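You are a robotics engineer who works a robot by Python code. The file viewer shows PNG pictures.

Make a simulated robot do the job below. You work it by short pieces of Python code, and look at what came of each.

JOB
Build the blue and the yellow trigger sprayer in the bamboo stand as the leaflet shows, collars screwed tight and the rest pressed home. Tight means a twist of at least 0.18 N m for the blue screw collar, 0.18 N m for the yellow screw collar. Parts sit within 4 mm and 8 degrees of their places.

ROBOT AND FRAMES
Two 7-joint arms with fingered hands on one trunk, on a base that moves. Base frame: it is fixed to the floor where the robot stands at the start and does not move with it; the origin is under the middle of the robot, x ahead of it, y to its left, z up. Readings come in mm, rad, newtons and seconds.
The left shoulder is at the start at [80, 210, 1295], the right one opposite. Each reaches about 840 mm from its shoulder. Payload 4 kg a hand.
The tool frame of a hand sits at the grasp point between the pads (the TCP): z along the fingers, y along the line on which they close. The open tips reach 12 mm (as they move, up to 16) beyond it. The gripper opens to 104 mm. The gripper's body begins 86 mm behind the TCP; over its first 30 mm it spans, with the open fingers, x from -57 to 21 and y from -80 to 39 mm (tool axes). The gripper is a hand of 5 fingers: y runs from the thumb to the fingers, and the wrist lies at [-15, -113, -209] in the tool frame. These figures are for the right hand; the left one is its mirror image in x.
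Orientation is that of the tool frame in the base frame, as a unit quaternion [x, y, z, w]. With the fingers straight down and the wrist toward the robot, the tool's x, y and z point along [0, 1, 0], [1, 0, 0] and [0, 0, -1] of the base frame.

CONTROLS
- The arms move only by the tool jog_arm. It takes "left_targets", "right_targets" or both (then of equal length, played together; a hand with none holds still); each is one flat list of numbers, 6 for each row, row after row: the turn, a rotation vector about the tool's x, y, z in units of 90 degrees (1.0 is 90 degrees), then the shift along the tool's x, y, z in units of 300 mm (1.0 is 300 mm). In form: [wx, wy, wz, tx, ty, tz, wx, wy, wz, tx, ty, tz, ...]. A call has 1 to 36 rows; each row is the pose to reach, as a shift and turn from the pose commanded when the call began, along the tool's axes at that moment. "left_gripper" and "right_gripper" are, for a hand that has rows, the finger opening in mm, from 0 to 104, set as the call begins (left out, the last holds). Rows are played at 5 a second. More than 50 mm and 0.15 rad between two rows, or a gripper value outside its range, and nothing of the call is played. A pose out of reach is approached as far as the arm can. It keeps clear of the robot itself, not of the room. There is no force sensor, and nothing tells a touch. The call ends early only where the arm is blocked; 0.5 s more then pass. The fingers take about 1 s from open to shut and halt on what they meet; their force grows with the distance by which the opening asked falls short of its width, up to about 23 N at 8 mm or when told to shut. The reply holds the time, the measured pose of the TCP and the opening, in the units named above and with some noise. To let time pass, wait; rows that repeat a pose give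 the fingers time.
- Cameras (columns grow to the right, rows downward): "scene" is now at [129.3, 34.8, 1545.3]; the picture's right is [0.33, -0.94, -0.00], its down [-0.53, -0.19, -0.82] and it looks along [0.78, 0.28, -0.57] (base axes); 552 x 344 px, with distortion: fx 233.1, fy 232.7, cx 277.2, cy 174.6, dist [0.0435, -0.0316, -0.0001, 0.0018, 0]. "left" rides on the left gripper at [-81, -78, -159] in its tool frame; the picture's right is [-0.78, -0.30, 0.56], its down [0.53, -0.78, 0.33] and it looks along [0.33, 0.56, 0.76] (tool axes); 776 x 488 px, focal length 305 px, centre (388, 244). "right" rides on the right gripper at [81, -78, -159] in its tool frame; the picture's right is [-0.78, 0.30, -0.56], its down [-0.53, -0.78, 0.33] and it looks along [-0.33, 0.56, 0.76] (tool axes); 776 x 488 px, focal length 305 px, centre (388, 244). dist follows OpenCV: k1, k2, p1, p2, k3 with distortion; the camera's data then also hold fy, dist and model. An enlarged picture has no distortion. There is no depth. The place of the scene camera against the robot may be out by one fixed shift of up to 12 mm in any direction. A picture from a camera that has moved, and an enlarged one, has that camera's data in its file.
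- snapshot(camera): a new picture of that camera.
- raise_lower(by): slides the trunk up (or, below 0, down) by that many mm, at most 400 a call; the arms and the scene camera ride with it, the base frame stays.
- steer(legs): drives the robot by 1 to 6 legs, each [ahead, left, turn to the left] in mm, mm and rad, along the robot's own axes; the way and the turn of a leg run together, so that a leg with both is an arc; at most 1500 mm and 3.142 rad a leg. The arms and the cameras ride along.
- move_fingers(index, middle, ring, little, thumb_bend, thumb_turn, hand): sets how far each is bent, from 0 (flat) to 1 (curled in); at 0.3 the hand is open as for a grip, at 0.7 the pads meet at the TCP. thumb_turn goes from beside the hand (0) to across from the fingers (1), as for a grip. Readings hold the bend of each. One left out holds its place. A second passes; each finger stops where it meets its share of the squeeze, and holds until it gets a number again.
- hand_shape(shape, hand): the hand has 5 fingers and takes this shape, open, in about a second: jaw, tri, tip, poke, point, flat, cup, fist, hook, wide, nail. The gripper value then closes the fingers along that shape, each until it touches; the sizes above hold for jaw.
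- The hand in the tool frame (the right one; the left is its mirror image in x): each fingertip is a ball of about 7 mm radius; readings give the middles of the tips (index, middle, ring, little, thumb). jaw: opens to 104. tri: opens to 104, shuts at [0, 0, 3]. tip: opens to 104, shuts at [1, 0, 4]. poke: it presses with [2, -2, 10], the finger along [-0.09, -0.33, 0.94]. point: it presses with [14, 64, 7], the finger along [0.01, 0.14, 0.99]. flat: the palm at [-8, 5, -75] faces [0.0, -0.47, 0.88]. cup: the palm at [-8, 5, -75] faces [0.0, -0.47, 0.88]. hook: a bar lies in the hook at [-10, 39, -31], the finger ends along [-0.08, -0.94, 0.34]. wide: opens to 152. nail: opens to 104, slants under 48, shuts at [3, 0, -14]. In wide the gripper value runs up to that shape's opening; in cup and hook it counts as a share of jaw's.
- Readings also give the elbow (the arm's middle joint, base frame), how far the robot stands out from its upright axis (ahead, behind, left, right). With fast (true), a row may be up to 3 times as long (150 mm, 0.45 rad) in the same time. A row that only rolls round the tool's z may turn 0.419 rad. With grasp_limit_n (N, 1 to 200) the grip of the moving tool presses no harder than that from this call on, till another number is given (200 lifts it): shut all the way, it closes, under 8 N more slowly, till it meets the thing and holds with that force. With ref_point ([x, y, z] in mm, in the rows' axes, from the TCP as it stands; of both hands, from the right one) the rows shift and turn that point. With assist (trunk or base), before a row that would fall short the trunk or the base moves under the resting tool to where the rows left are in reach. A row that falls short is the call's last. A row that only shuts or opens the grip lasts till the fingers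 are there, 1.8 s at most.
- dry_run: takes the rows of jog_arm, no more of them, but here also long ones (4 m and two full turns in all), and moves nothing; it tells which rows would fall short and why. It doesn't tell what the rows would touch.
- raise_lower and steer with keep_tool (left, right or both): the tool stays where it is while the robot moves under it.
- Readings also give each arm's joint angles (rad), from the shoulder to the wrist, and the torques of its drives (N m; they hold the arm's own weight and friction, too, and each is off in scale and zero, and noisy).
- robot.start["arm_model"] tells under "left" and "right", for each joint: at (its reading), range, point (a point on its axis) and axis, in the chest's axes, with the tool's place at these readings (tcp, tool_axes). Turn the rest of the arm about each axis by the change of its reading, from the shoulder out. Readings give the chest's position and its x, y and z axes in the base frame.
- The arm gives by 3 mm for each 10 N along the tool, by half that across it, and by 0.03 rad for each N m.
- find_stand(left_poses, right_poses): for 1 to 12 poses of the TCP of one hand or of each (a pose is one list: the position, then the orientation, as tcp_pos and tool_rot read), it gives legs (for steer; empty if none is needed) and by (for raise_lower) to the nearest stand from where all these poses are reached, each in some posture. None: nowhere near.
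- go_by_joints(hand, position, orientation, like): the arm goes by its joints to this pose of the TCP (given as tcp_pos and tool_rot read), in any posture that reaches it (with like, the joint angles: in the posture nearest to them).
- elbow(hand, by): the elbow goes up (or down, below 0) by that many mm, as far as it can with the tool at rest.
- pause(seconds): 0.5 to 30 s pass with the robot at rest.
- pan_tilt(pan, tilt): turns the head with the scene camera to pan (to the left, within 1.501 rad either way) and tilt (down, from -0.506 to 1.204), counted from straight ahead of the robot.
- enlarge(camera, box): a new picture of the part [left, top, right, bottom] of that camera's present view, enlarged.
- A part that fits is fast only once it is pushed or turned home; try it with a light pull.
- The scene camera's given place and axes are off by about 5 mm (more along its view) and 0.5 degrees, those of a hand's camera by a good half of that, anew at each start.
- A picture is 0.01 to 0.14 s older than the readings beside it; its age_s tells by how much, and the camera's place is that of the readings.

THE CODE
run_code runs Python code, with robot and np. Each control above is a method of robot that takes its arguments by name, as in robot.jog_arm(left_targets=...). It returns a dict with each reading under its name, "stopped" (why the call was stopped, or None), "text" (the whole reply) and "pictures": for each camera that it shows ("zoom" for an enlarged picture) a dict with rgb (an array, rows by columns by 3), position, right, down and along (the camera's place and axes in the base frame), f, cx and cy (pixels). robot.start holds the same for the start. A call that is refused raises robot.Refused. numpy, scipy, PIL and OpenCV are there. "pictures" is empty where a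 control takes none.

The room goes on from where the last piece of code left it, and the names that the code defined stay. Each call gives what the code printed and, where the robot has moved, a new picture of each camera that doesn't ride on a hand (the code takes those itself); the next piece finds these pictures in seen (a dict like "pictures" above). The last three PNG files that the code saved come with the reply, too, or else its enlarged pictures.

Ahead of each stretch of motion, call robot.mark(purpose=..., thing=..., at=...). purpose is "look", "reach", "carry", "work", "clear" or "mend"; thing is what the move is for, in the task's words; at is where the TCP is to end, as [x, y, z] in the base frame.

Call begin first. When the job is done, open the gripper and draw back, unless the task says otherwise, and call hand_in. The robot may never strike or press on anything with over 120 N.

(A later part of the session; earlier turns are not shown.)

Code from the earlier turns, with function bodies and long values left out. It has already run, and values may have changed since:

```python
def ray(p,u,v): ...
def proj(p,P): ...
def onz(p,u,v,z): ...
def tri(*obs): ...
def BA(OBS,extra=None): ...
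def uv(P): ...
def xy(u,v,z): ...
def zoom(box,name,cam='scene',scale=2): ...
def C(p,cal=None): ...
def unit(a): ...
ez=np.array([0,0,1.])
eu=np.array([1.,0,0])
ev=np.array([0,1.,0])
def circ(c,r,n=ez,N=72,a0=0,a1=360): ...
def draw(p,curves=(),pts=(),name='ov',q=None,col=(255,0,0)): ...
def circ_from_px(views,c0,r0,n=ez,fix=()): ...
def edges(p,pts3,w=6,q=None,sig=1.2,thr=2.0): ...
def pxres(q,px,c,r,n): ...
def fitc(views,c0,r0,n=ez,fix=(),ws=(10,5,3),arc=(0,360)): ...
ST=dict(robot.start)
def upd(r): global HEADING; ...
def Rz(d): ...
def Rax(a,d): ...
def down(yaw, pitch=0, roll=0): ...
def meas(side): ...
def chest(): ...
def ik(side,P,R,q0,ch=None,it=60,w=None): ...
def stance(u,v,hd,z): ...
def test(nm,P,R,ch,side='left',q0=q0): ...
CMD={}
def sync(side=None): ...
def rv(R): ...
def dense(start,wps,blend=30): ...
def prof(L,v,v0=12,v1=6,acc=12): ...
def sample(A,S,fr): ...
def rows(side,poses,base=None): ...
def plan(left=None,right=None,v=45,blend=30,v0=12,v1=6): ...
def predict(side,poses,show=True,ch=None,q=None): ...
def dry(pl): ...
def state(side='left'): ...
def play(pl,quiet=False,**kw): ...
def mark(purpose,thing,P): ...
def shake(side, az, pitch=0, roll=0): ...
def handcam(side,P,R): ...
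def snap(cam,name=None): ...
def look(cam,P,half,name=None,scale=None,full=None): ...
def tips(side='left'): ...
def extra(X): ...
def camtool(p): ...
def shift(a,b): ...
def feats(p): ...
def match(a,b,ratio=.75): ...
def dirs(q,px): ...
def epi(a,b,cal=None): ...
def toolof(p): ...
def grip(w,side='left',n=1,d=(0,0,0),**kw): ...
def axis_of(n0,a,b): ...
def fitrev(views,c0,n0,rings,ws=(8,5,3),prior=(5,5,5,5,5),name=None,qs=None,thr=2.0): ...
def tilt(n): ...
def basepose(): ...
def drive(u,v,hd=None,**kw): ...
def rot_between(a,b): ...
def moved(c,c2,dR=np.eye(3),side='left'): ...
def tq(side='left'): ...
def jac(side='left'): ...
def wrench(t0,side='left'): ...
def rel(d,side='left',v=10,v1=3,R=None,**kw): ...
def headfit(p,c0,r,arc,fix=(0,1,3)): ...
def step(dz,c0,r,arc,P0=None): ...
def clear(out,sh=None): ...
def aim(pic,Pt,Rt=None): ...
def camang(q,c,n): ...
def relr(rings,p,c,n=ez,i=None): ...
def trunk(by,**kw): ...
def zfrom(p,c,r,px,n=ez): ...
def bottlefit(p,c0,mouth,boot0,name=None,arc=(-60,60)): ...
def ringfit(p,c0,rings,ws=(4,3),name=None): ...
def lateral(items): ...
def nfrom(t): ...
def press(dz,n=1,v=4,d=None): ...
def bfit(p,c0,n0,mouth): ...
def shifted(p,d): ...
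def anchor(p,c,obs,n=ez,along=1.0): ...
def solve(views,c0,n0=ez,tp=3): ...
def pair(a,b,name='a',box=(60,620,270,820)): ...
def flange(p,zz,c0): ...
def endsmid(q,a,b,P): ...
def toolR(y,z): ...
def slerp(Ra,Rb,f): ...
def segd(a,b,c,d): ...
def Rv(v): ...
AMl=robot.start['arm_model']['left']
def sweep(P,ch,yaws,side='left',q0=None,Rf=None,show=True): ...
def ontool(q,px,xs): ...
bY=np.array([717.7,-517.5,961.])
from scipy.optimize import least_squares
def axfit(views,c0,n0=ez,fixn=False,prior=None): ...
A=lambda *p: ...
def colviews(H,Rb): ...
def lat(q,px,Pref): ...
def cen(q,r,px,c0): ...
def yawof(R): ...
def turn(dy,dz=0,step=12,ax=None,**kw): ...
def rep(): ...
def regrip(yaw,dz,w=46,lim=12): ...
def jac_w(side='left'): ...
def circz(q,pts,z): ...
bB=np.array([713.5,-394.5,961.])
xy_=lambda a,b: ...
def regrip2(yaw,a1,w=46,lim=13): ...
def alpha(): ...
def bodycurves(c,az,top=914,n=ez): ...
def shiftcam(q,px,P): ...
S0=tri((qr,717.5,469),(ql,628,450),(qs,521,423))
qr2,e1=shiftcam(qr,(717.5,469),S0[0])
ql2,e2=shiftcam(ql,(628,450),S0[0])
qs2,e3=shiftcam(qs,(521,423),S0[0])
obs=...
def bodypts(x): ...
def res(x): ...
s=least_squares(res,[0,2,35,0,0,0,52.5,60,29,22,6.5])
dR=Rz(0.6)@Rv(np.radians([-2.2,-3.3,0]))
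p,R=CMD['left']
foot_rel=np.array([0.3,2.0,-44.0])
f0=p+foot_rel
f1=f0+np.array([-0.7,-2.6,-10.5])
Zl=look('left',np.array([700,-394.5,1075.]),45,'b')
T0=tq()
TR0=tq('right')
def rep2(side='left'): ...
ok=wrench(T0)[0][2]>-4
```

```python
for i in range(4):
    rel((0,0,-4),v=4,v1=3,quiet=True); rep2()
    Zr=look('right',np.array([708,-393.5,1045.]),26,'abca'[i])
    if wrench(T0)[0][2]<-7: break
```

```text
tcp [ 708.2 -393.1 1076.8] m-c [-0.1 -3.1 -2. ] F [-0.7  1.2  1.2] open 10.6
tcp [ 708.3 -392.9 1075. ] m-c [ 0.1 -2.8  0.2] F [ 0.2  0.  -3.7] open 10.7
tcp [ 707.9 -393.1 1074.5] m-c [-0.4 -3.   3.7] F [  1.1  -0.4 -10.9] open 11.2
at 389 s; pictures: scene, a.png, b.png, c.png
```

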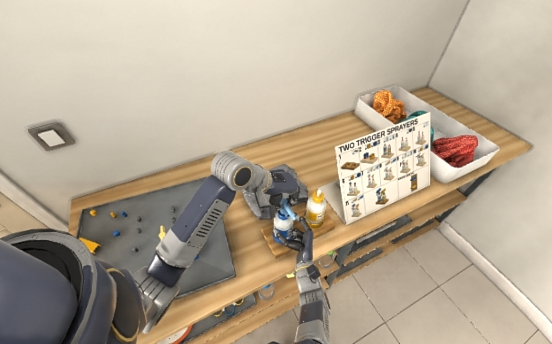

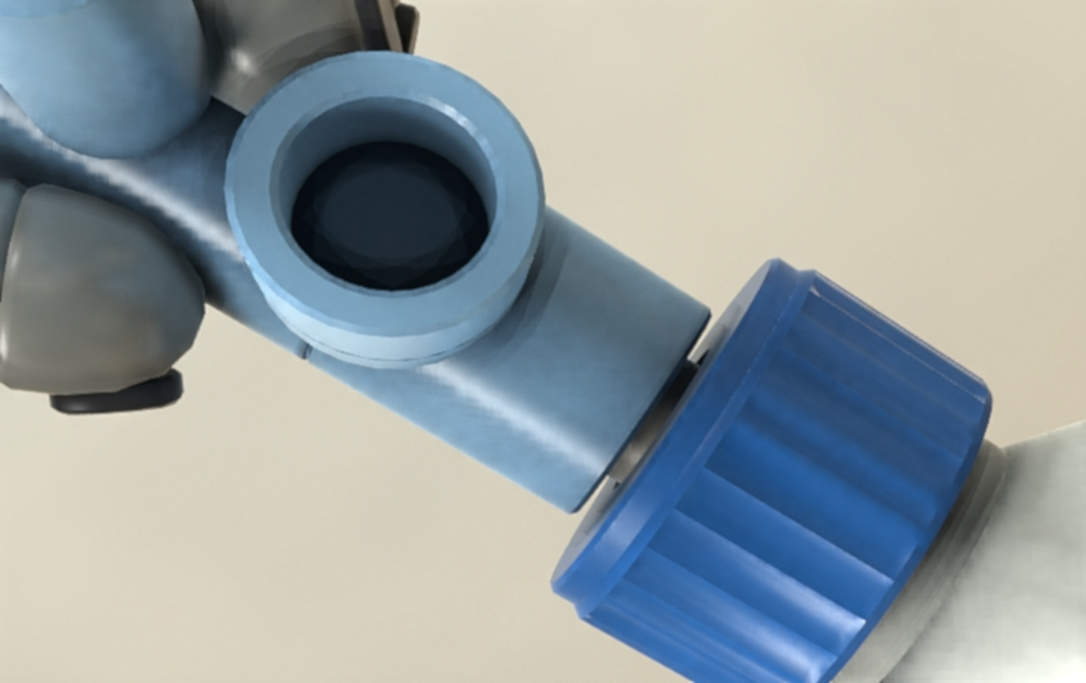

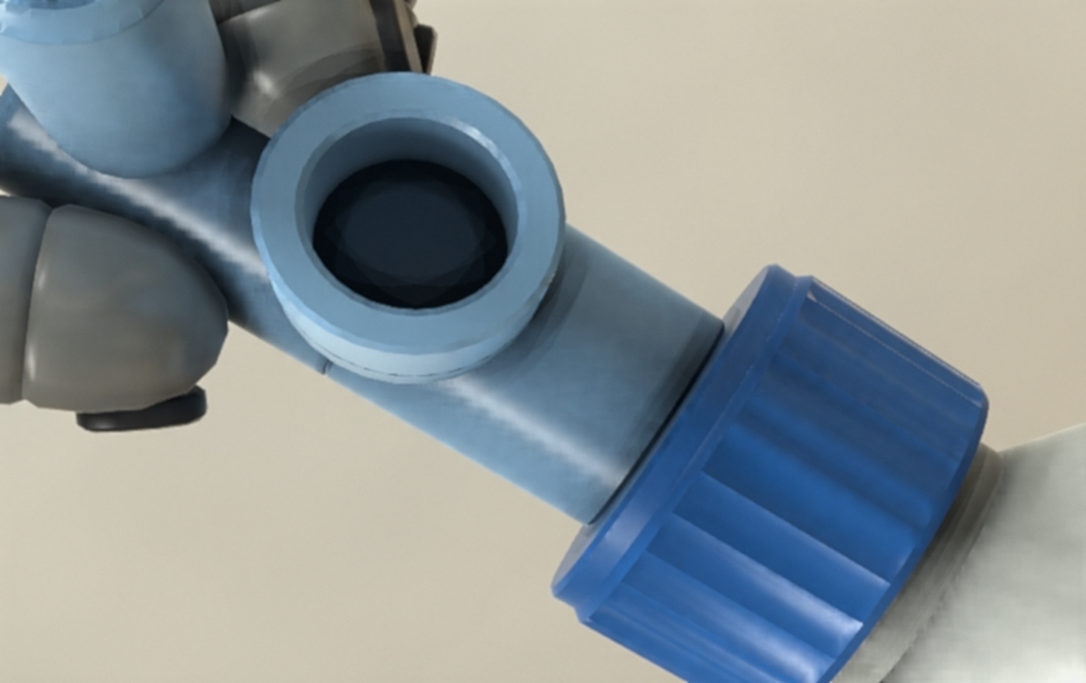

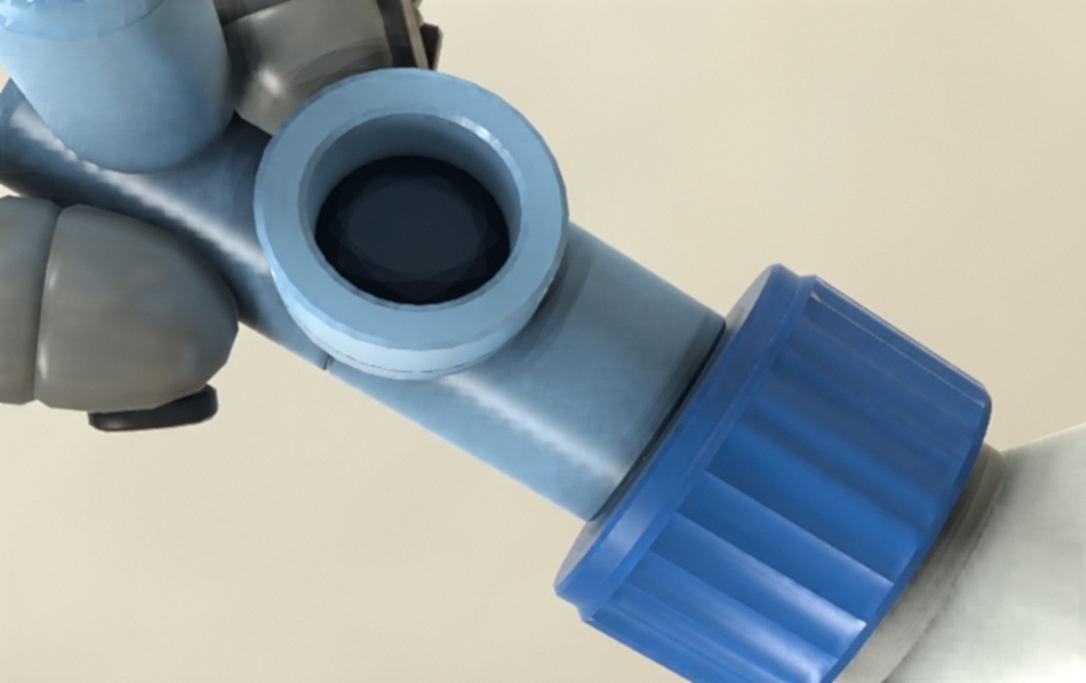

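```python
rel((0,0,9.5),v=5,v1=3,quiet=True); rep2(); rep2('right')
Zr=look('right',np.array([708,-393.5,1045.]),26,'a')
```

```text
tcp [ 710.2 -394.4 1076.1] m-c [ 2.  -4.3 -4.2] F [-0.8  1.2  3.6] open 10.7
tcp [ 710.8 -395.6  962.5] m-c [-1.3  1.1  1.1] F [-2.6  0.2 -1.1] open 52.4
at 390 s; pictures: scene, a.png
```

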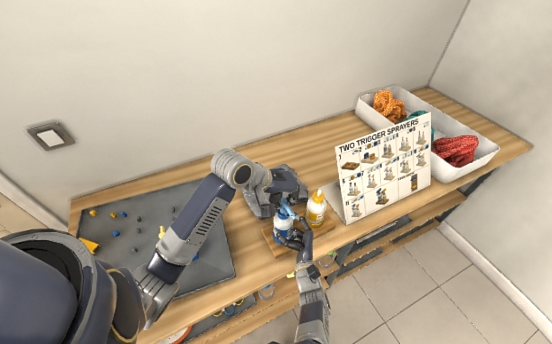

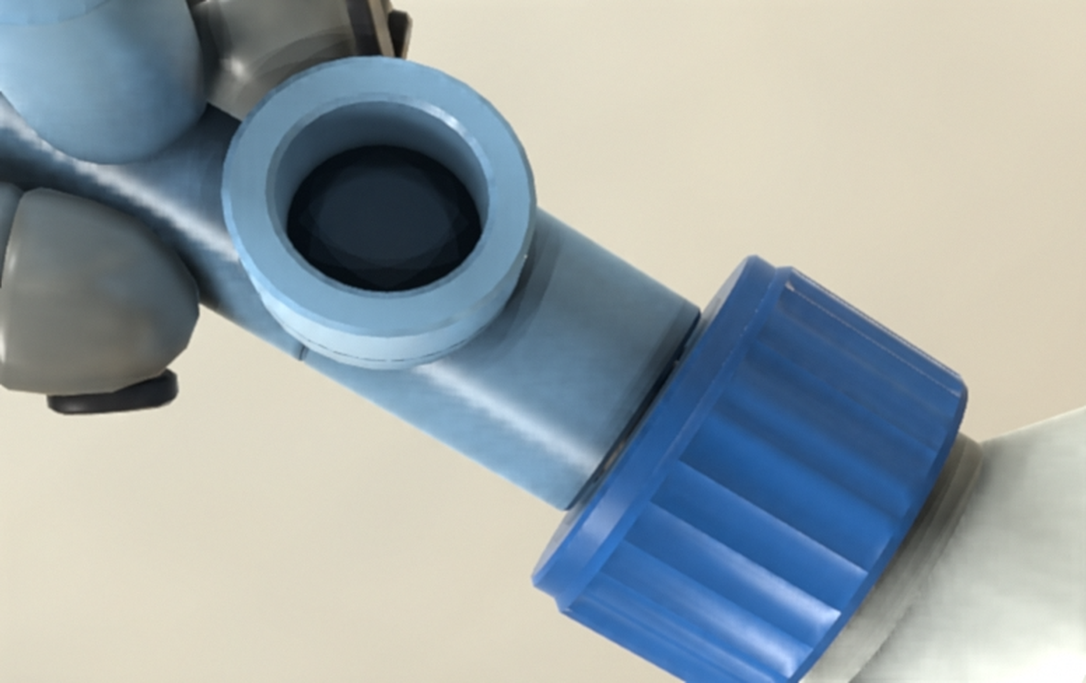

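```python
rel((0,0,-3.5),v=4,v1=3,quiet=True); rep2()
def horiz(side,roll,az=0,pitch=0):
    """tool z along azimuth az; roll=0: y up (palm down); +90: y to the right (-v)"""
    z=eu; y=Rax(eu,roll)@ez
    return Rz(az)@Rax(ev,pitch)@toolR(y,z)
print(horiz('left',90))
c0,Rch=chest(); print(c0)
rng=np.random.default_rng(0)
RG=np.array(AMl['range'])
def allik(side,P,R,ch,n=14):
    sols=[]
    for i in range(n):
        q0=RG[:,0]+(RG[:,1]-RG[:,0])*(0.15+0.7*rng.random(7))
        q,e,pts=ik(side,np.array(P,float),R,q0,ch)
        if e<0.5: sols.append((np.min(np.minimum(q-RG[:,0],RG[:,1]-q)),q,pts))
    return sorted(sols,key=lambda s:-s[0])
for cz in (1398,1300):
  ch=(np.array([c0[0],c0[1],cz]),Rch)
  for nm,v_ in (('B',-394),('Y',-519)):
    for roll in (0,45,90,135,180,-90):
        S=allik('left',[650,v_,1070],horiz('left',roll),ch,8)
        print(cz,nm,roll,len(S),*([round(S[0][0],2),S[0][1].round(2),S[0][2][3].round(),S[0][2][5].round()] if S else []))
```

```text
tcp [ 707.8 -393.7 1076.5] m-c [-0.5 -3.6 -0.3] F [ 0.1  1.  -2.9] open 10.2
[[ 0.  0.  1.]
 [ 0. -1.  0.]
 [ 1.  0.  0.]]
[ 281.4  -153.43 1398.  ]
1398 B 0 5 0.2 [-1.49  0.72  2.03  0.72 -0.29  1.81 -0.65] [ 338. -204. 1178.] [ 441. -379.  957.]
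1398 B 45 7 0.71 [ 0.55 -0.23 -1.16  1.22  0.67  1.3  -1.81] [ 412.  -24. 1108.] [ 441. -303. 1000.]
1398 B 90 7 0.93 [-0.77 -0.19 -0.17  1.62 -1.68 -1.08  0.16] [ 485.   16. 1107.] [ 441. -281. 1085.]
1398 B 135 7 0.54 [-1.33 -0.02  0.37  1.73 -1.07 -1.35 -0.95] [ 490.  -34. 1099.] [ 441. -324. 1161.]
1398 B 180 7 0.23 [-1.52  1.5   2.33  1.5   0.1   0.59  2.02] [ 271. -272. 1391.] [ 441. -409. 1183.]
1398 B -90 2 0.08 [-1.23  0.87  1.51  0.55  0.69  1.93  0.59] [ 367. -257. 1204.] [ 441. -507. 1055.]
1398 Y 0 0
1398 Y 45 6 0.48 [-0.69  0.39 -0.41  0.75  1.22  1.53 -1.94] [ 501. -156. 1114.] [ 441. -428. 1000.]
1398 Y 90 7 0.94 [-0.82  0.23 -0.11  1.22 -1.61 -1.07  0.14] [ 484. -108. 1102.] [ 441. -406. 1085.]
1398 Y 135 8 0.71 [-0.83  0.39 -0.1   1.27 -1.04 -1.3  -0.92] [ 482. -155. 1113.] [ 441. -449. 1161.]
1398 Y 180 7 0.41 [-0.99  0.71  0.25  0.9   2.06  1.59  1.56] [ 442. -234. 1157.] [ 441. -534. 1183.]
1398 Y -90 0
1300 B 0 6 0.36 [ 1.34 -0.79 -1.19  1.21 -0.11  1.51 -0.84] [ 288. -159. 1094.] [ 441. -379.  957.]
1300 B 45 6 0.72 [-0.31 -0.14 -0.57  1.6  -2.14 -1.25  0.93] [ 466.   -4. 1005.] [ 441. -303. 1000.]
1300 B 90 8 0.65 [-0.48 -0.17 -0.44  1.92 -1.53 -1.04 -0.23] [ 471.    8. 1007.] [ 441. -281. 1085.]
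1300 B 135 5 0.46 [ 0.99 -0.69 -1.51  1.95  1.74  0.9   1.64] [ 292.  -80. 1069.] [ 441. -324. 1161.]
1300 B 180 8 0.24 [-1.39  0.48  0.63  1.68 -1.25 -1.77 -2.03] [ 404. -155. 1027.] [ 441. -409. 1184.]
1300 B -90 6 0.28 [-1.38  1.24  2.02  0.97  0.13  1.73  0.56] [ 309. -287. 1212.] [ 441. -507. 1055.]
1300 Y 0 4 0.28 [-1.25  0.84  1.42  0.58 -0.1   1.72 -1.03] [ 368. -248. 1097.] [ 441. -504.  957.]
1300 Y 45 6 0.61 [-0.5   0.34 -0.58  1.18  1.29  1.4  -2.27] [ 518. -138. 1012.] [ 441. -428. 1000.]
1300 Y 90 8 0.72 [-0.22  0.37 -0.91  1.51 -1.23 -1.29 -0.17] [ 549. -134. 1016.] [ 441. -406. 1085.]
1300 Y 135 7 0.4 [-0.45  0.57 -0.65  1.48 -0.76 -1.61 -1.05] [ 544. -195. 1039.] [ 441. -449. 1161.]
1300 Y 180 7 0.52 [-1.3   0.93  0.87  1.1   1.58  1.49  1.26] [ 356. -255. 1111.] [ 441. -534. 1183.]
1300 Y -90 0
at 391 s; pictures: scene
```

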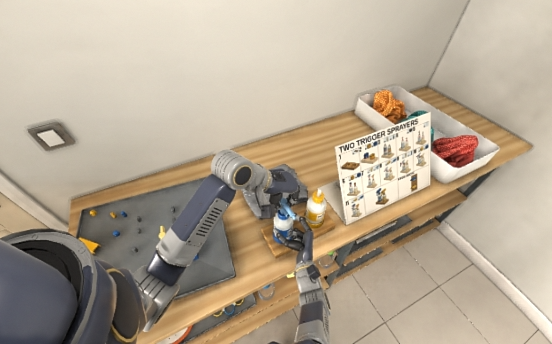

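```python
for cz in (1398,1320):
  ch=(np.array([c0[0],c0[1],cz]),Rch)
  for nm,v_ in (('B',-394),('Y',-519)):
    for yaw in (90,45,0,-45,-90):
        S=allik('right',[715,v_,1078],down(yaw),ch,7)
        print(cz,nm,yaw,len(S),*([round(S[0][0],2),S[0][1].round(2),S[0][2][3].round(),S[0][2][5].round()] if S else []))
print(ST['stands out'], ST['trunk travel left (down, up)'])
```

```text
1398 B 90 5 0.43 [-0.28  1.34 -1.43  0.47  1.99 -1.48 -1.69] [ 432. -516. 1326.] [ 730. -507. 1287.]
1398 B 45 3 0.55 [-1.02  1.57  2.02  1.11  2.04  1.28  1.29] [ 474. -268. 1407.] [ 645. -485. 1287.]
1398 B 0 6 0.65 [-1.22  0.79  0.92  1.4  -0.32 -1.32 -0.52] [ 366. -256. 1179.] [ 602. -409. 1287.]
1398 B -45 3 0.57 [-1.1   0.7   0.4   1.31 -0.67 -1.44  0.64] [ 355. -293. 1157.] [ 624. -324. 1287.]
1398 B -90 5 0.52 [-1.35  1.22  1.29  0.85 -1.76 -1.4   1.4 ] [ 413. -191. 1289.] [ 700. -281. 1287.]
1398 Y 90 0
1398 Y 45 6 0.6 [-0.04  1.02 -0.63  0.82 -2.04  1.41  2.05] [ 361. -533. 1227.] [ 645. -610. 1287.]
1398 Y 0 7 0.94 [ 0.21  1.02 -1.18  1.25  0.86 -1.06  0.11] [ 309. -578. 1234.] [ 602. -534. 1287.]
1398 Y -45 7 0.69 [ 0.08  1.2  -1.48  1.27  0.58 -1.31  1.27] [ 354. -582. 1289.] [ 624. -449. 1287.]
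1398 Y -90 6 0.52 [-0.98  1.02  0.74  0.87 -1.22 -1.48  1.21] [ 427. -295. 1228.] [ 700. -406. 1287.]
1320 B 90 2 0.17 [-0.4   1.25 -0.39  0.57 -2.1   1.84  1.57] [ 443. -467. 1207.] [ 730. -508. 1287.]
1320 B 45 5 0.79 [ 0.03  1.25 -1.2   1.18  1.45 -1.21 -0.56] [ 367. -576. 1219.] [ 645. -485. 1287.]
1320 B 0 7 0.79 [ 0.07  1.38 -1.47  1.47  0.98 -1.12  0.67] [ 364. -592. 1260.] [ 601. -409. 1287.]
1320 B -45 6 0.41 [-1.46  1.12  1.1   1.37 -1.19 -1.27  0.29] [ 384. -177. 1182.] [ 624. -324. 1287.]
1320 B -90 5 0.48 [-1.39  1.41  1.4   0.92 -1.96 -1.43  1.3 ] [ 420. -173. 1270.] [ 700. -281. 1287.]
1320 Y 90 0
1320 Y 45 6 0.6 [ 0.07  1.22 -0.92  0.89  1.4  -1.41 -0.93] [ 358. -577. 1207.] [ 645. -610. 1287.]
1320 Y 0 6 0.54 [-0.11  0.89 -0.45  1.31  0.5  -1.47 -0.14] [ 355. -502. 1117.] [ 602. -534. 1287.]
1320 Y -45 7 0.73 [-1.13  1.1   1.02  1.33 -0.98 -1.27  0.05] [ 428. -252. 1174.] [ 624. -449. 1287.]
1320 Y -90 6 0.71 [-1.16  1.45  1.47  0.94 -1.98 -1.25  1.1 ] [ 456. -229. 1282.] [ 700. -406. 1287.]
[529.0, 270.0, 377.0, 291.0] [-773.0, 67.0]
at 391 s; pictures: none, as the robot has not moved
```

```python
mark('clear','light blue sprayer body',CMD['left'][0]+np.array([0,0,40]))
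play({'left':[CMD['left']],'right':[CMD['right']]},left_gripper=38,right_gripper=84,quiet=True)
ny_=unit(np.array([-0.075,0.008,1.0])); topY=np.array([872.8,-29.7,916.])
Ry=rot_between(ez,ny_)@down(-96)
Pty=topY-11.5*ny_-Ry@np.array([-0.3,1.2,3.5]); Py=Pty+np.array([-1,2.3,0.3])
p,Rc=CMD['left']; pr,Rrc=CMD['right']
WL=[(p+np.array([0,0,42]),Rc),(np.array([770,-270,1120.]),slerp(Rc,Ry,0.4)),(np.array([860,-60,1040.]),Ry),(Py+ny_*70,Ry),(Py+ny_*32,Ry)]
Ro2=shake('right',25)
WR=[(pr-75*Rrc[:,2],Rrc),(np.array([612,-470,968.]),slerp(Rrc,Ro2,0.6)),(np.array([605,-545,975.]),Ro2)]
o1=predict('left',WL); print(clear(o1))
pl=plan(left=WL,right=WR,v=42); dry(pl)
w=999
for p_,r_ in pl['right']:
    for t in ((0,56,8),(0,60,-15),(0,58,-40),(0,-53,8),(0,-60,-20),(0,-46,8),(0,46,8)):
        X=p_+r_@np.array(t,float); w=min(w,np.hypot(*(X[:2]-bY[:2]))-31,np.hypot(*(X[:2]-bB[:2]))-31)
print(w); assert w>6
mark('reach','light yellow sprayer body',Py)
play(pl)
Zl=look('left',topY-ez*18+np.array([-14,-3,0]),42,'a'); ql=C(Zl)
def bodycurves(top,n,az):
    f=np.array([np.cos(np.radians(az)),np.sin(np.radians(az)),0]); f=unit(f-(f@n)*n); c=np.array(top,float)
    return [circ(c,9.3,n),circ(c-n*52.3,10.1,n),circ(c-n*6.5+f*50.5,6.3,f),circ(c-n*6.5+f*59,4.5,f),circ(c-n*29.7+f*30,9.2,f)]
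draw(Zl,bodycurves(topY,ny_,174),name='a',q=ql)
Zs=look('scene',np.array([700,-455,1040.]),100,'b')
```

```text
0 err 0 [ 0.79  0.57 -0.95  1.9   0.73 -1.51 -0.3 ] elb [ 635.  -43. 1139.] wr [ 708. -268. 1324.]
  1 err 0 [ 1.17  0.53 -0.87  1.91  0.97 -1.69 -0.71] elb [ 609.    8. 1133.] wr [ 775. -152. 1327.]
  2 err 0 [ 1.57  0.62 -0.77  1.42  1.11 -1.8  -1.51] elb [ 589.   65. 1146.] wr [ 871.   53. 1250.]
  3 err 0 [ 1.6   0.61 -0.78  1.21  1.07 -1.7  -1.72] elb [ 582.   66. 1143.] wr [ 879.   87. 1188.]
  4 err 0 [ 1.58  0.59 -0.79  1.1   1.05 -1.62 -1.81] elb [ 582.   62. 1141.] wr [ 882.   87. 1150.]
(999, None)
15 rows; every row is in reach
left fingertips at the last pose, as now bent (base frame): [[859.0, 70.0, 935.0], [875.0, 71.0, 936.0], [886.0, 105.0, 997.0], [898.0, 106.0, 1004.0], [865.0, 124.0, 936.0]]
right fingertips at the last pose, as now bent (base frame): [[706.0, -490.0, 985.0], [706.0, -490.0, 968.0], [626.0, -477.0, 951.0], [619.0, -478.0, 940.0], [651.0, -408.0, 976.0]]
13.483388233319388
t 396.9 left tcp [871.  -29.7 940.7] meas-cmd [ 0.6 -3.6  0.4] rot [ 0.23 -0.3   0.  ] open 37.7 q [1.573, 0.576, -0.778, 1.119, 1.035, -1.62, -1.798] elb [ 576.   56. 1138.] chest z 1397.8
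t 396.9 right tcp [ 602.7 -545.7  974.7] meas-cmd [-2.3 -0.7 -0.3] rot [-0.   -0.    0.24] open 84.3 q [-1.241, 0.367, 1.899, 1.028, 1.504, -1.114, -0.705] elb [ 279. -291. 1120.] chest z 1397.8
at 397 s; pictures: scene, a.png, b.png
```

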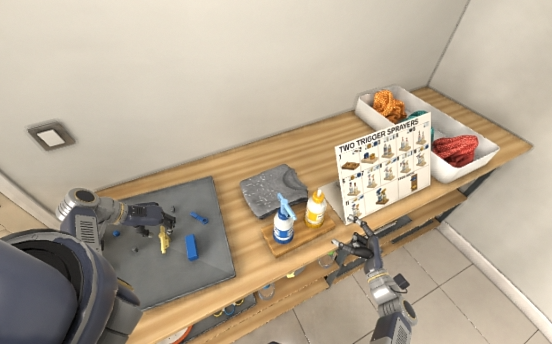

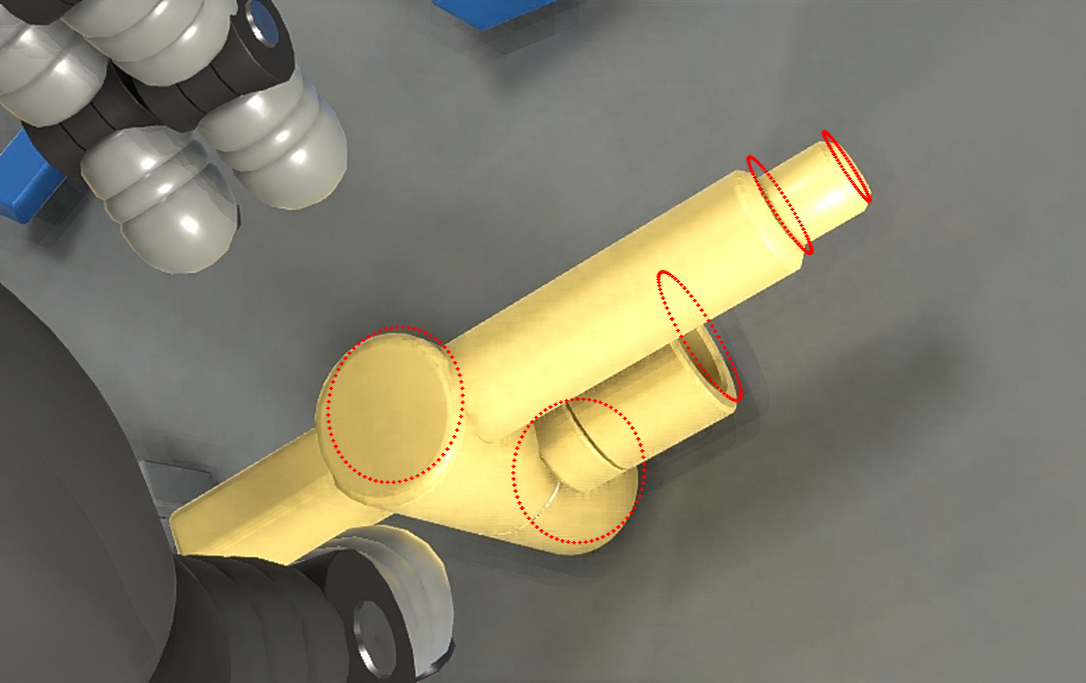

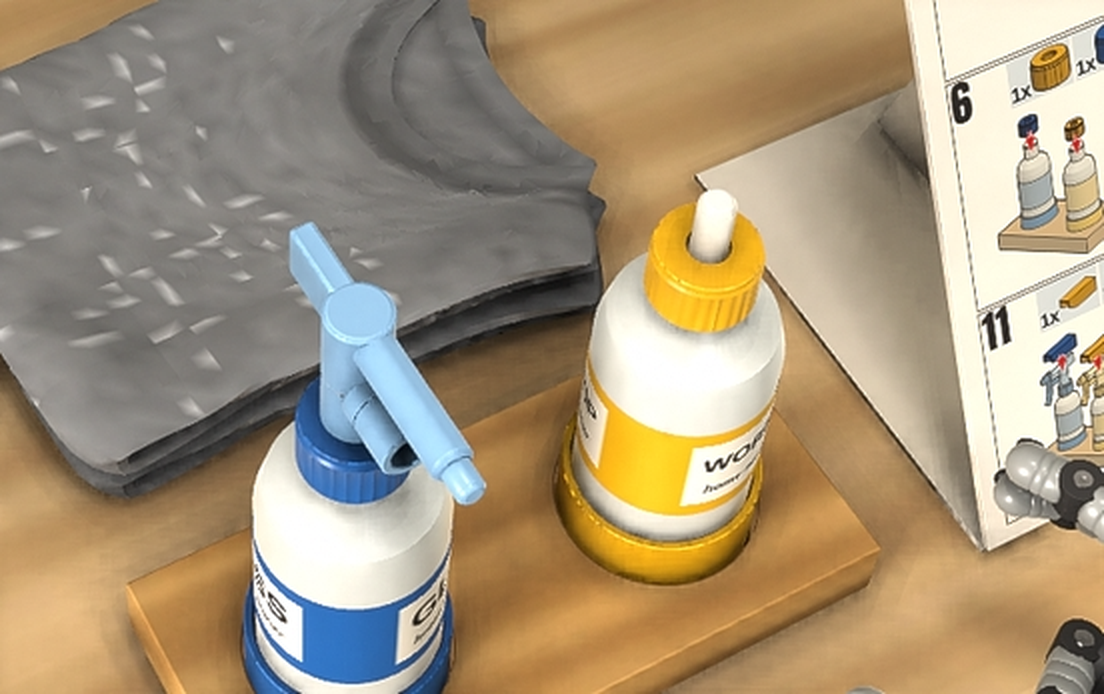

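```python
topY=onz(ql,385,414,916); print(topY)
Pty=topY-11.5*ny_-Ry@np.array([1.5,1.2,3.5])
P,R=aim(Zl,Pty,Ry); print(P-CMD['left'][0])
play(plan(left=[(P+ny_*20,R),(P,R)],v=12,blend=8,v1=4))
grip(0,n=1,grasp_limit_n=14)
pm,Rm=meas('left'); print((Rm.T@(tips()-pm).T).T)
Zl=look('left',topY-ez*18+np.array([-14,-3,0]),42,'a'); ql=C(Zl)
draw(Zl,bodycurves(topY,ny_,174),name='a',q=ql)
```

```text
[874.46 -29.28 916.  ]
[  1.69  -0.42 -33.14]
t 397.9 left tcp [872.9 -29.6 906.4] meas-cmd [ 0.7 -3.1 -0.7] rot [ 0.24 -0.19  0.  ] open 37.7 q [1.539, 0.572, -0.773, 1.002, 1.031, -1.543, -1.876] elb [ 585.   53. 1140.] chest z 1397.8
t 399.6 left tcp [872.7 -29.5 906.7] meas-cmd [ 0.6 -3.  -0.4] rot [ 0.23 -0.3   0.  ] open 11.8 q [1.541, 0.571, -0.773, 1.004, 1.031, -1.543, -1.876] elb [ 585.   53. 1140.] chest z 1397.8
[[ -8.5   9.3   4.2]
 [  9.2  12.7   4.2]
 [ 24.8  -6.8 -61.7]
 [ 35.7  -7.6 -66.1]
 [  0.2 -15.3   3.5]]
at 400 s; pictures: scene, a.png
```

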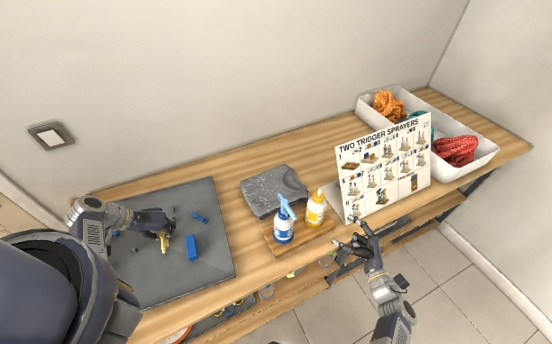

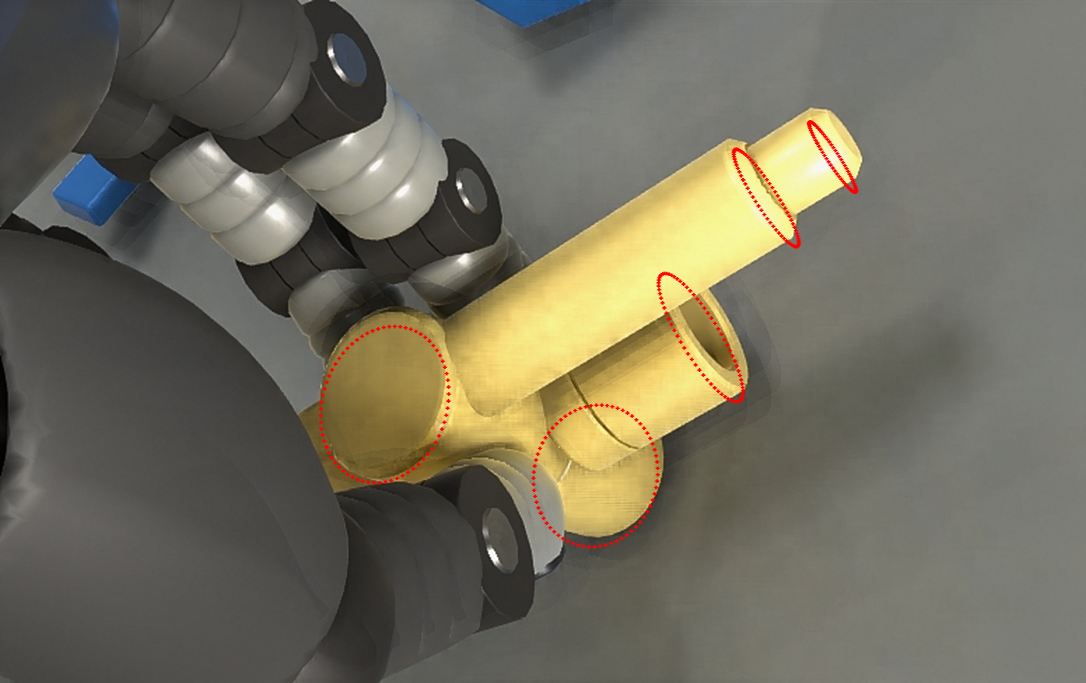

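```python
p,Rc=CMD['left']
Rp=Rv(np.radians([-1.2,-0.8,0]))@down(-89); Pp=np.array([717.,-519.,1109.])-Rp@np.array([2,1.2,0])+np.array([-1.5,3.5,2])
WL=[(p+ny_*55,Rc),(p+np.array([-15,-60,140]),slerp(Rc,Rp,0.5)),(np.array([810,-330,1128.]),Rp),(np.array([785,-480,1124.]),Rp),(Pp,Rp)]
o1=predict('left',WL); print(clear(o1))
pl=plan(left=WL,v=40,v0=6); dry(pl)
mark('carry','light yellow sprayer body',Pp-ez*35)
play(pl)
Zr=look('right',np.array([705,-519,1075.]),55,'a')
Zl=look('left',np.array([705,-519,1085.]),45,'b')
Zs=look('scene',np.array([705,-519,1075.]),50,'c')
```

```text
0 err 0 [ 1.58  0.59 -0.76  1.17  1.04 -1.68 -1.76] elb [ 581.   61. 1140.] wr [ 879.   87. 1172.]
  1 err 0 [ 1.51  0.59 -0.74  1.47  1.08 -1.78 -1.38] elb [ 591.   54. 1141.] wr [ 868.   29. 1255.]
  2 err 0 [ 0.93  0.73 -0.82  1.66  1.   -1.57 -0.58] elb [ 668.  -16. 1165.] wr [ 820. -212. 1335.]
  3 err 0 [ 0.51  0.9  -0.85  1.37  0.91 -1.33 -0.35] elb [ 706. -105. 1201.] wr [ 795. -362. 1331.]
  4 err 0 [ 0.4   0.85 -0.91  1.45  0.78 -1.3  -0.15] elb [ 690. -126. 1190.] wr [ 724. -396. 1318.]
(999, None)
20 rows; every row is in reach
left fingertips at the last pose, as now bent (base frame): [[774.0, -421.0, 1105.0], [792.0, -421.0, 1105.0], [803.0, -397.0, 1170.0], [814.0, -395.0, 1175.0], [779.0, -395.0, 1105.0]]
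t 404.8 left tcp [ 713.5 -517.6 1108. ] meas-cmd [-0.  -3.3 -2.9] rot [ 0.22 -0.17 -0.24] open 10.2 q [0.393, 0.846, -0.92, 1.452, 0.775, -1.292, -0.15] elb [ 692. -130. 1189.] chest z 1397.9
at 405 s; pictures: scene, a.png, b.png, c.png
```

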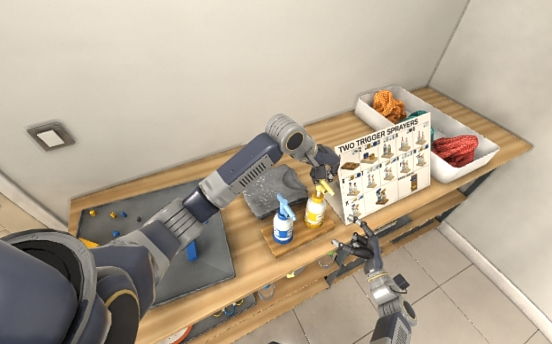

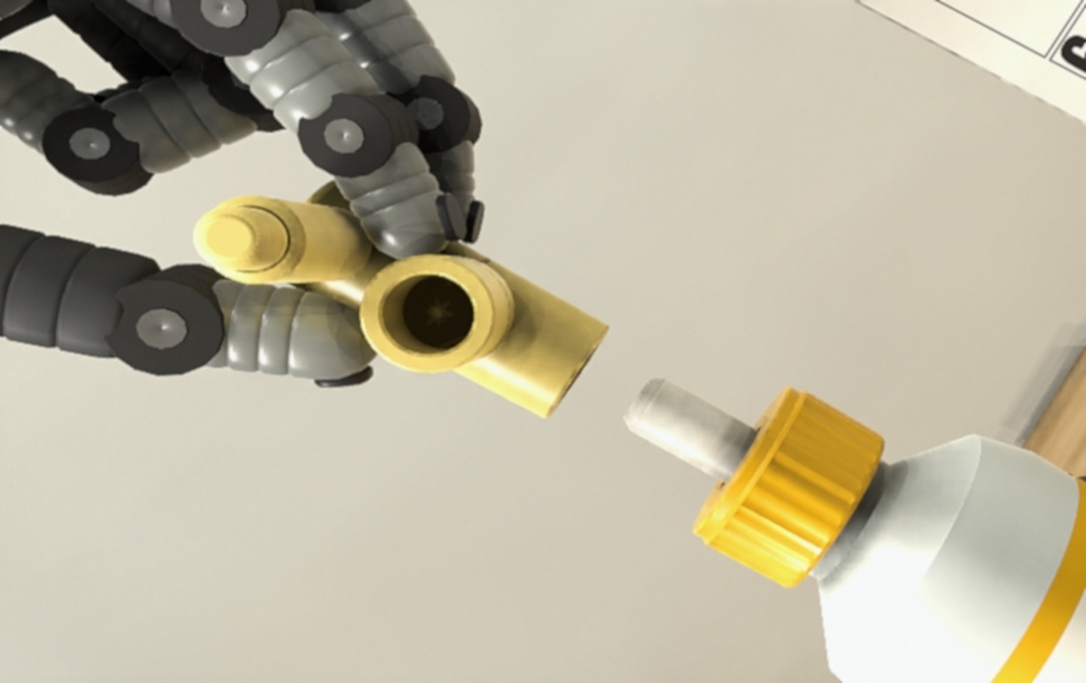

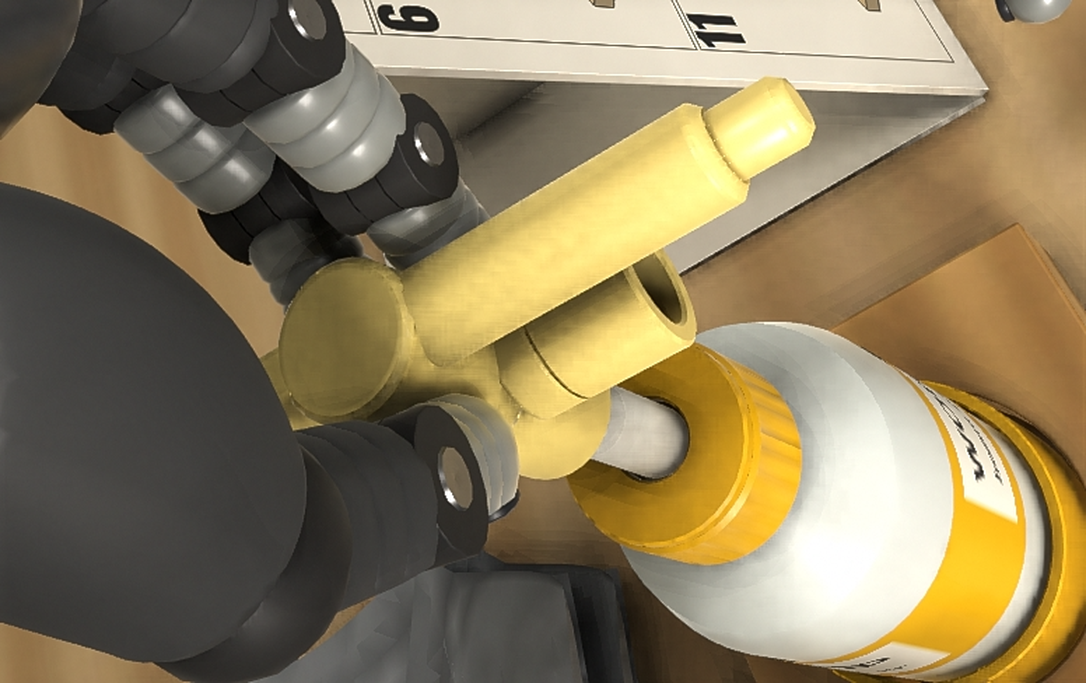

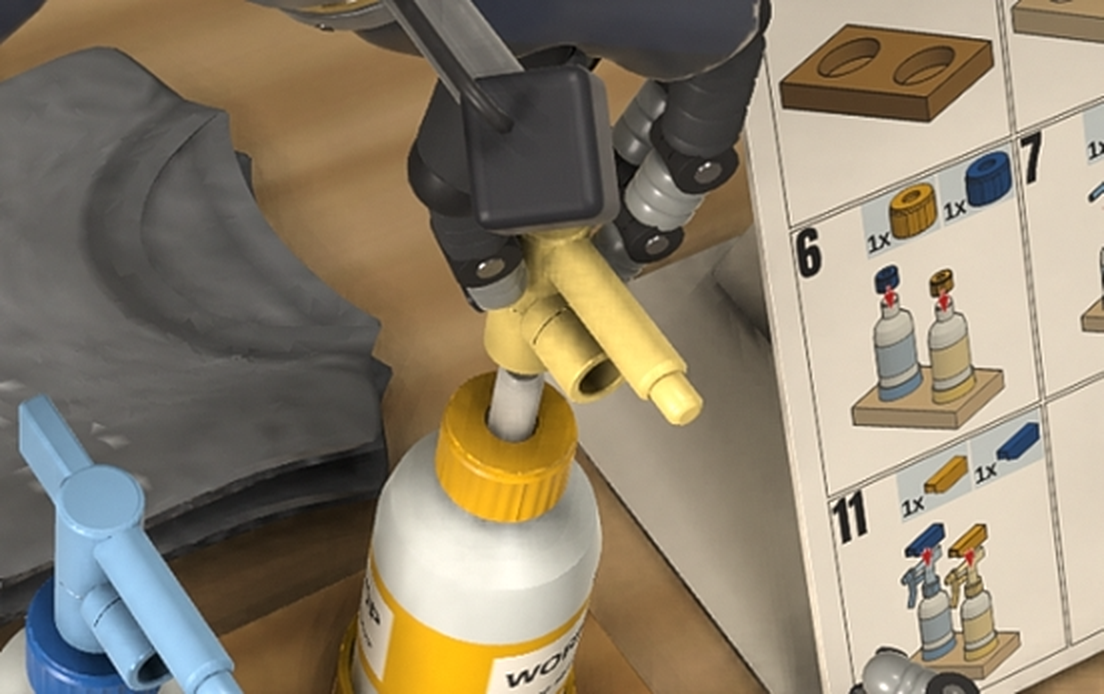

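```python
qr,ql,qs=C(Zr),C(Zl),C(Zs)
S0=tri((qr,742,459),(ql,650,439),(qs,512,423)); print('stub base',S0)
qr2,e1=shiftcam(qr,(742,459),S0[0]); ql2,e2=shiftcam(ql,(650,439),S0[0]); qs2,e3=shiftcam(qs,(512,423),S0[0])
for nm,px in (('stubtop',(639,399)),('bot',(577,371.5)),('silL0',(546,417)),('silL1',(458,372)),('silL2',(322,286)),('silR0',(608,326)),('silR1',(500,262))): print('R',nm,lat(qr2,px,S0[0]))
for nm,px in (('top',(341,336)),('bot',(546,412))): print('L',nm,lat(ql2,px,S0[0]))
print('S',lat(qs2,(526,342),S0[0]))
obs=[('peg',qr2,(228,239)),('peg',ql2,(797,106)),('peg',qs2,(684,410)),('cyl',qr2,(428,314)),('cyl',ql2,(659,295)),('cyl',qs2,(597,378)),
     ('bot',qr2,(577,371.5)),('bot',ql2,(546,412)),('bot',qs2,(526,342)),('top',ql2,(341,336))]
s=least_squares(res,[0,2,35,0,0,0,52.5,60,29,22,6.5]); print(s.x[:3],np.degrees(s.x[3:6]),s.x[6:],np.round(s.fun,1))
print(toolof(Zl)[0])
```

```text
stub base (array([ 714.2 , -518.21, 1033.69]), [0.7, 1.5, 1.3])
R stubtop (array([-0.08,  1.  ,  0.  ]), np.float64(-0.4277502618116525), np.float64(1055.878573367135))
R bot (array([-0.08,  1.  ,  0.  ]), np.float64(0.7036422515927703), np.float64(1067.8014749733293))
R silL0 (array([-0.08,  1.  ,  0.  ]), np.float64(10.638250110575195), np.float64(1067.671550935954))
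R silL1 (array([-0.08,  1.  ,  0.  ]), np.float64(11.026930555476557), np.float64(1084.390733233904))
R silL2 (array([-0.08,  1.  ,  0.  ]), np.float64(9.13342446737104), np.float64(1110.414062177295))
R silR0 (array([-0.08,  1.  ,  0.  ]), np.float64(-9.42409168410709), np.float64(1067.93392469868))
R silR1 (array([-0.08,  1.  ,  0.  ]), np.float64(-9.77371258686077), np.float64(1089.6073944422292))
L top (array([0.69, 0.72, 0.  ]), np.float64(1.0073377483033477), np.float64(1116.2023257849976))
L bot (array([0.69, 0.72, 0.  ]), np.float64(1.4430501372644633), np.float64(1066.2933214430109))
S (array([0.67, 0.74, 0.  ]), np.float64(0.8938203045714357), np.float64(1068.0398333413193))
[ 0.35  1.3  34.22] [-2.28 -2.53 -0.38] [53.26 57.35 28.51 23.08  6.33] [-0.4  0.7 -1.   0.1  0.1  1.   0.4  1.1 -1.3 -1.8  0.6 -0.1 -0.5  0.5 -0.2 -0.3 -0.4  0.5 -0.2  0.1 -0.2  0.2]
[ 714.61 -515.95 1106.7 ]
at 405 s; pictures: none, as the robot has not moved
```

```python
F0=S0[0]+np.array([0.7,0.7,34.1])
for nm,px,L in (('peg',(228,239),59.3),('cyl',(428,314),30)):
    o,d=ray(qr2,*px); X=o+d*((F0[0]-L-o[0])/d[0]); print(nm,X-F0)
for nm,px,h in (('peg',(797,106),45.7),('cyl',(659,295),22.6),('top',(341,336),52.3),('bot',(546,412),0)):
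    print('L',nm,onz(ql2,*px,F0[2]+h)-F0)
for nm,px,h in (('peg',(684,410),45.7),('cyl',(597,378),22.6),('bot',(526,342),0)):
    print('S',nm,onz(qs2,*px,F0[2]+h)-F0)
print('blue head',onz(qs,100,497,1085),onz(qs,30,401,1083))
```

```text
peg [-59.3    2.26  44.61]
cyl [-30.     1.03  22.6 ]
L peg [-60.79   4.    45.7 ]
L cyl [-30.56   4.33  22.6 ]
L top [-2.33  2.24 52.3 ]
L bot [-0.37  0.97  0.  ]
S peg [-59.35   2.94  45.7 ]
S cyl [-30.05   2.7   22.6 ]
S bot [ 0.05 -0.18  0.  ]
blue head [ 708.69 -394.12 1085.  ] [ 742.21 -392.36 1083.  ]
at 405 s; pictures: none, as the robot has not moved
```

```python
dR=Rz(4.0)@Rv(np.radians([0,1.0,0]))
p,R=CMD['left']
f0=p+np.array([1.0,-1.0,-42.5]); f1=f0+np.array([-0.7,-1.2,-10])
play(plan(left=[(f1+dR@(p-f0),dR@R)],v=5,v0=4,v1=3))
Zr=look('right',np.array([705,-519,1065.]),45,'a')
Zl=look('left',np.array([705,-519,1075.]),40,'b')
```

```text
t 406.3 left tcp [ 714.  -518.5 1098.3] meas-cmd [ 0.6 -2.9 -2.7] rot [ 0.06 -0.31 -0.1 ] open 10.2 q [0.386, 0.819, -0.92, 1.452, 0.719, -1.272, -0.077] elb [ 684. -125. 1185.] chest z 1397.9
at 406 s; pictures: scene, a.png, b.png
```

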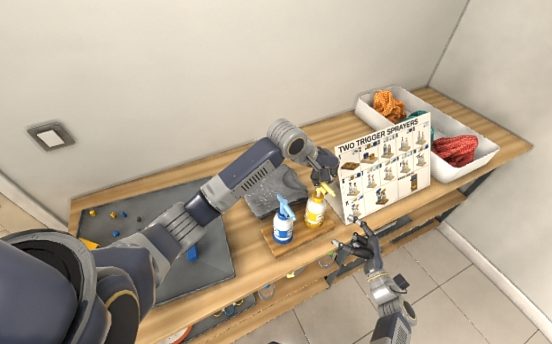

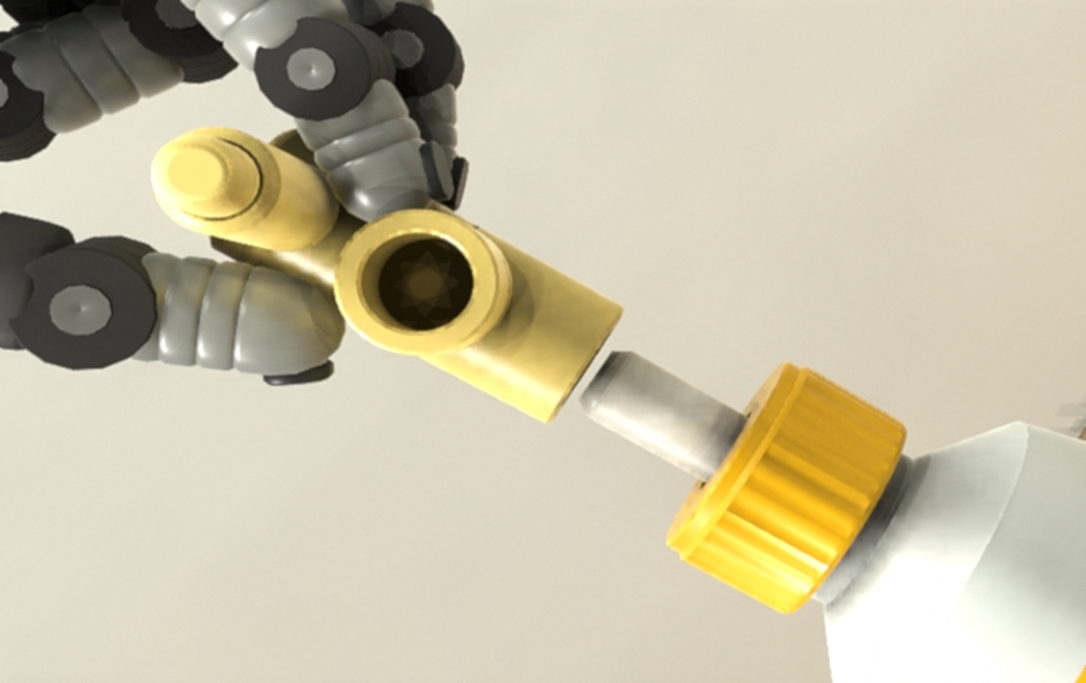

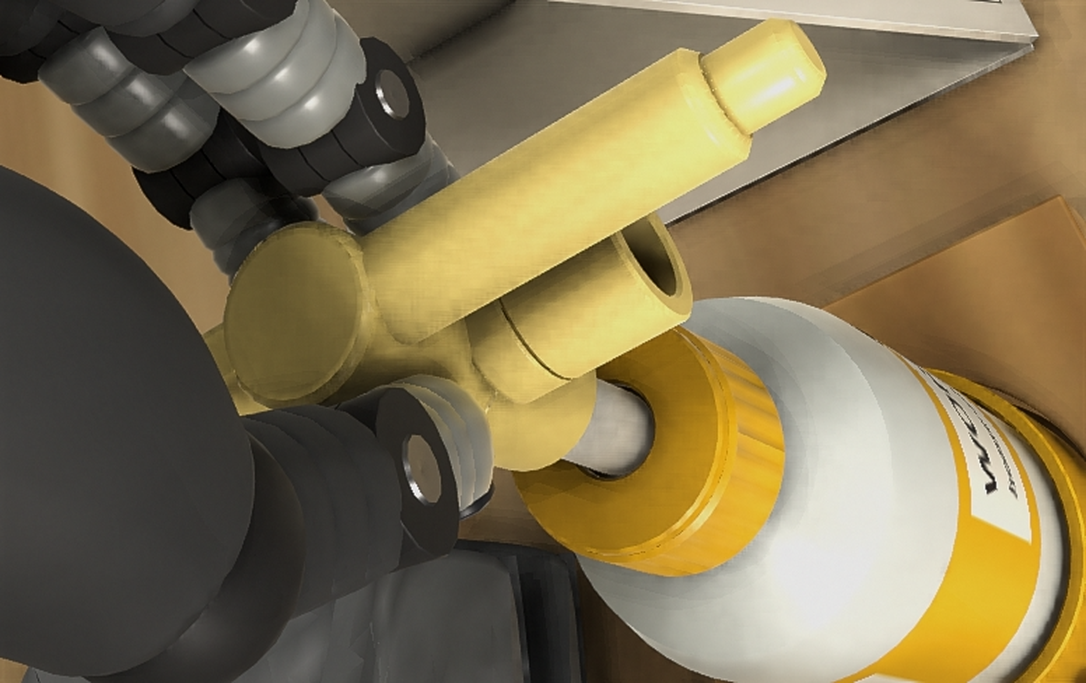

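```python
T0=tq()
mark('work','light yellow sprayer body',CMD['left'][0]+np.array([0,0,-32]))
rel((0,0.3,-8),v=3,v1=3,quiet=True); rep2()
if wrench(T0)[0][2]>-4:
    rel((0,0,-23.5),v=5,v1=3,quiet=True); rep2()
Zr=look('right',np.array([708,-519,1050.]),32,'a')
```

```text
tcp [ 714.8 -517.4 1091.3] m-c [ 1.3 -2.1 -1.7] F [-0.1  0.1  0.2] open 10.2
tcp [ 712.9 -519.1 1073. ] m-c [-0.5 -3.8  3.5] F [ -0.   -0.5 -10.2] open 10.1
at 409 s; pictures: scene, a.png
```

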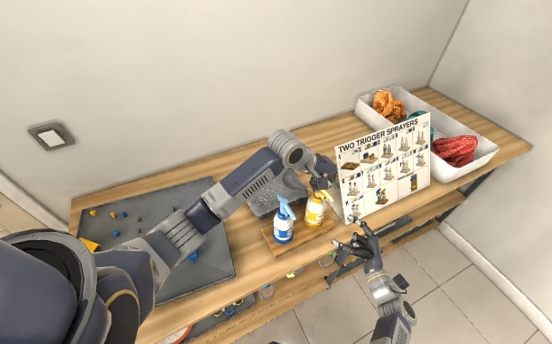

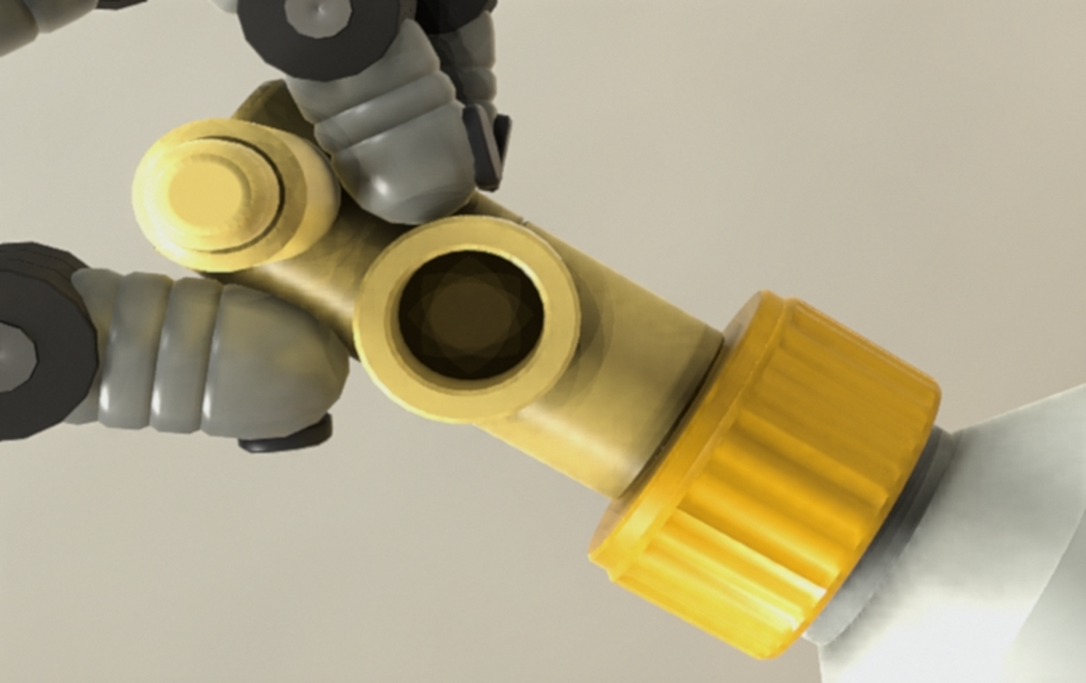

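```python
Zb0=look('right',np.array([712,-519,960.]),90,'c')
rel((0,0,9),v=5,v1=3,quiet=True); rep2()
Zr=look('right',np.array([708,-519,1050.]),32,'a')
Zb=look('right',np.array([712,-519,960.]),90,'b')
```

```text
tcp [ 713.8 -519.  1075.6] m-c [ 0.3 -3.7 -2.9] F [-0.2  0.8  1.5] open 10.1
at 409 s; pictures: scene, c.png, a.png, b.png
```

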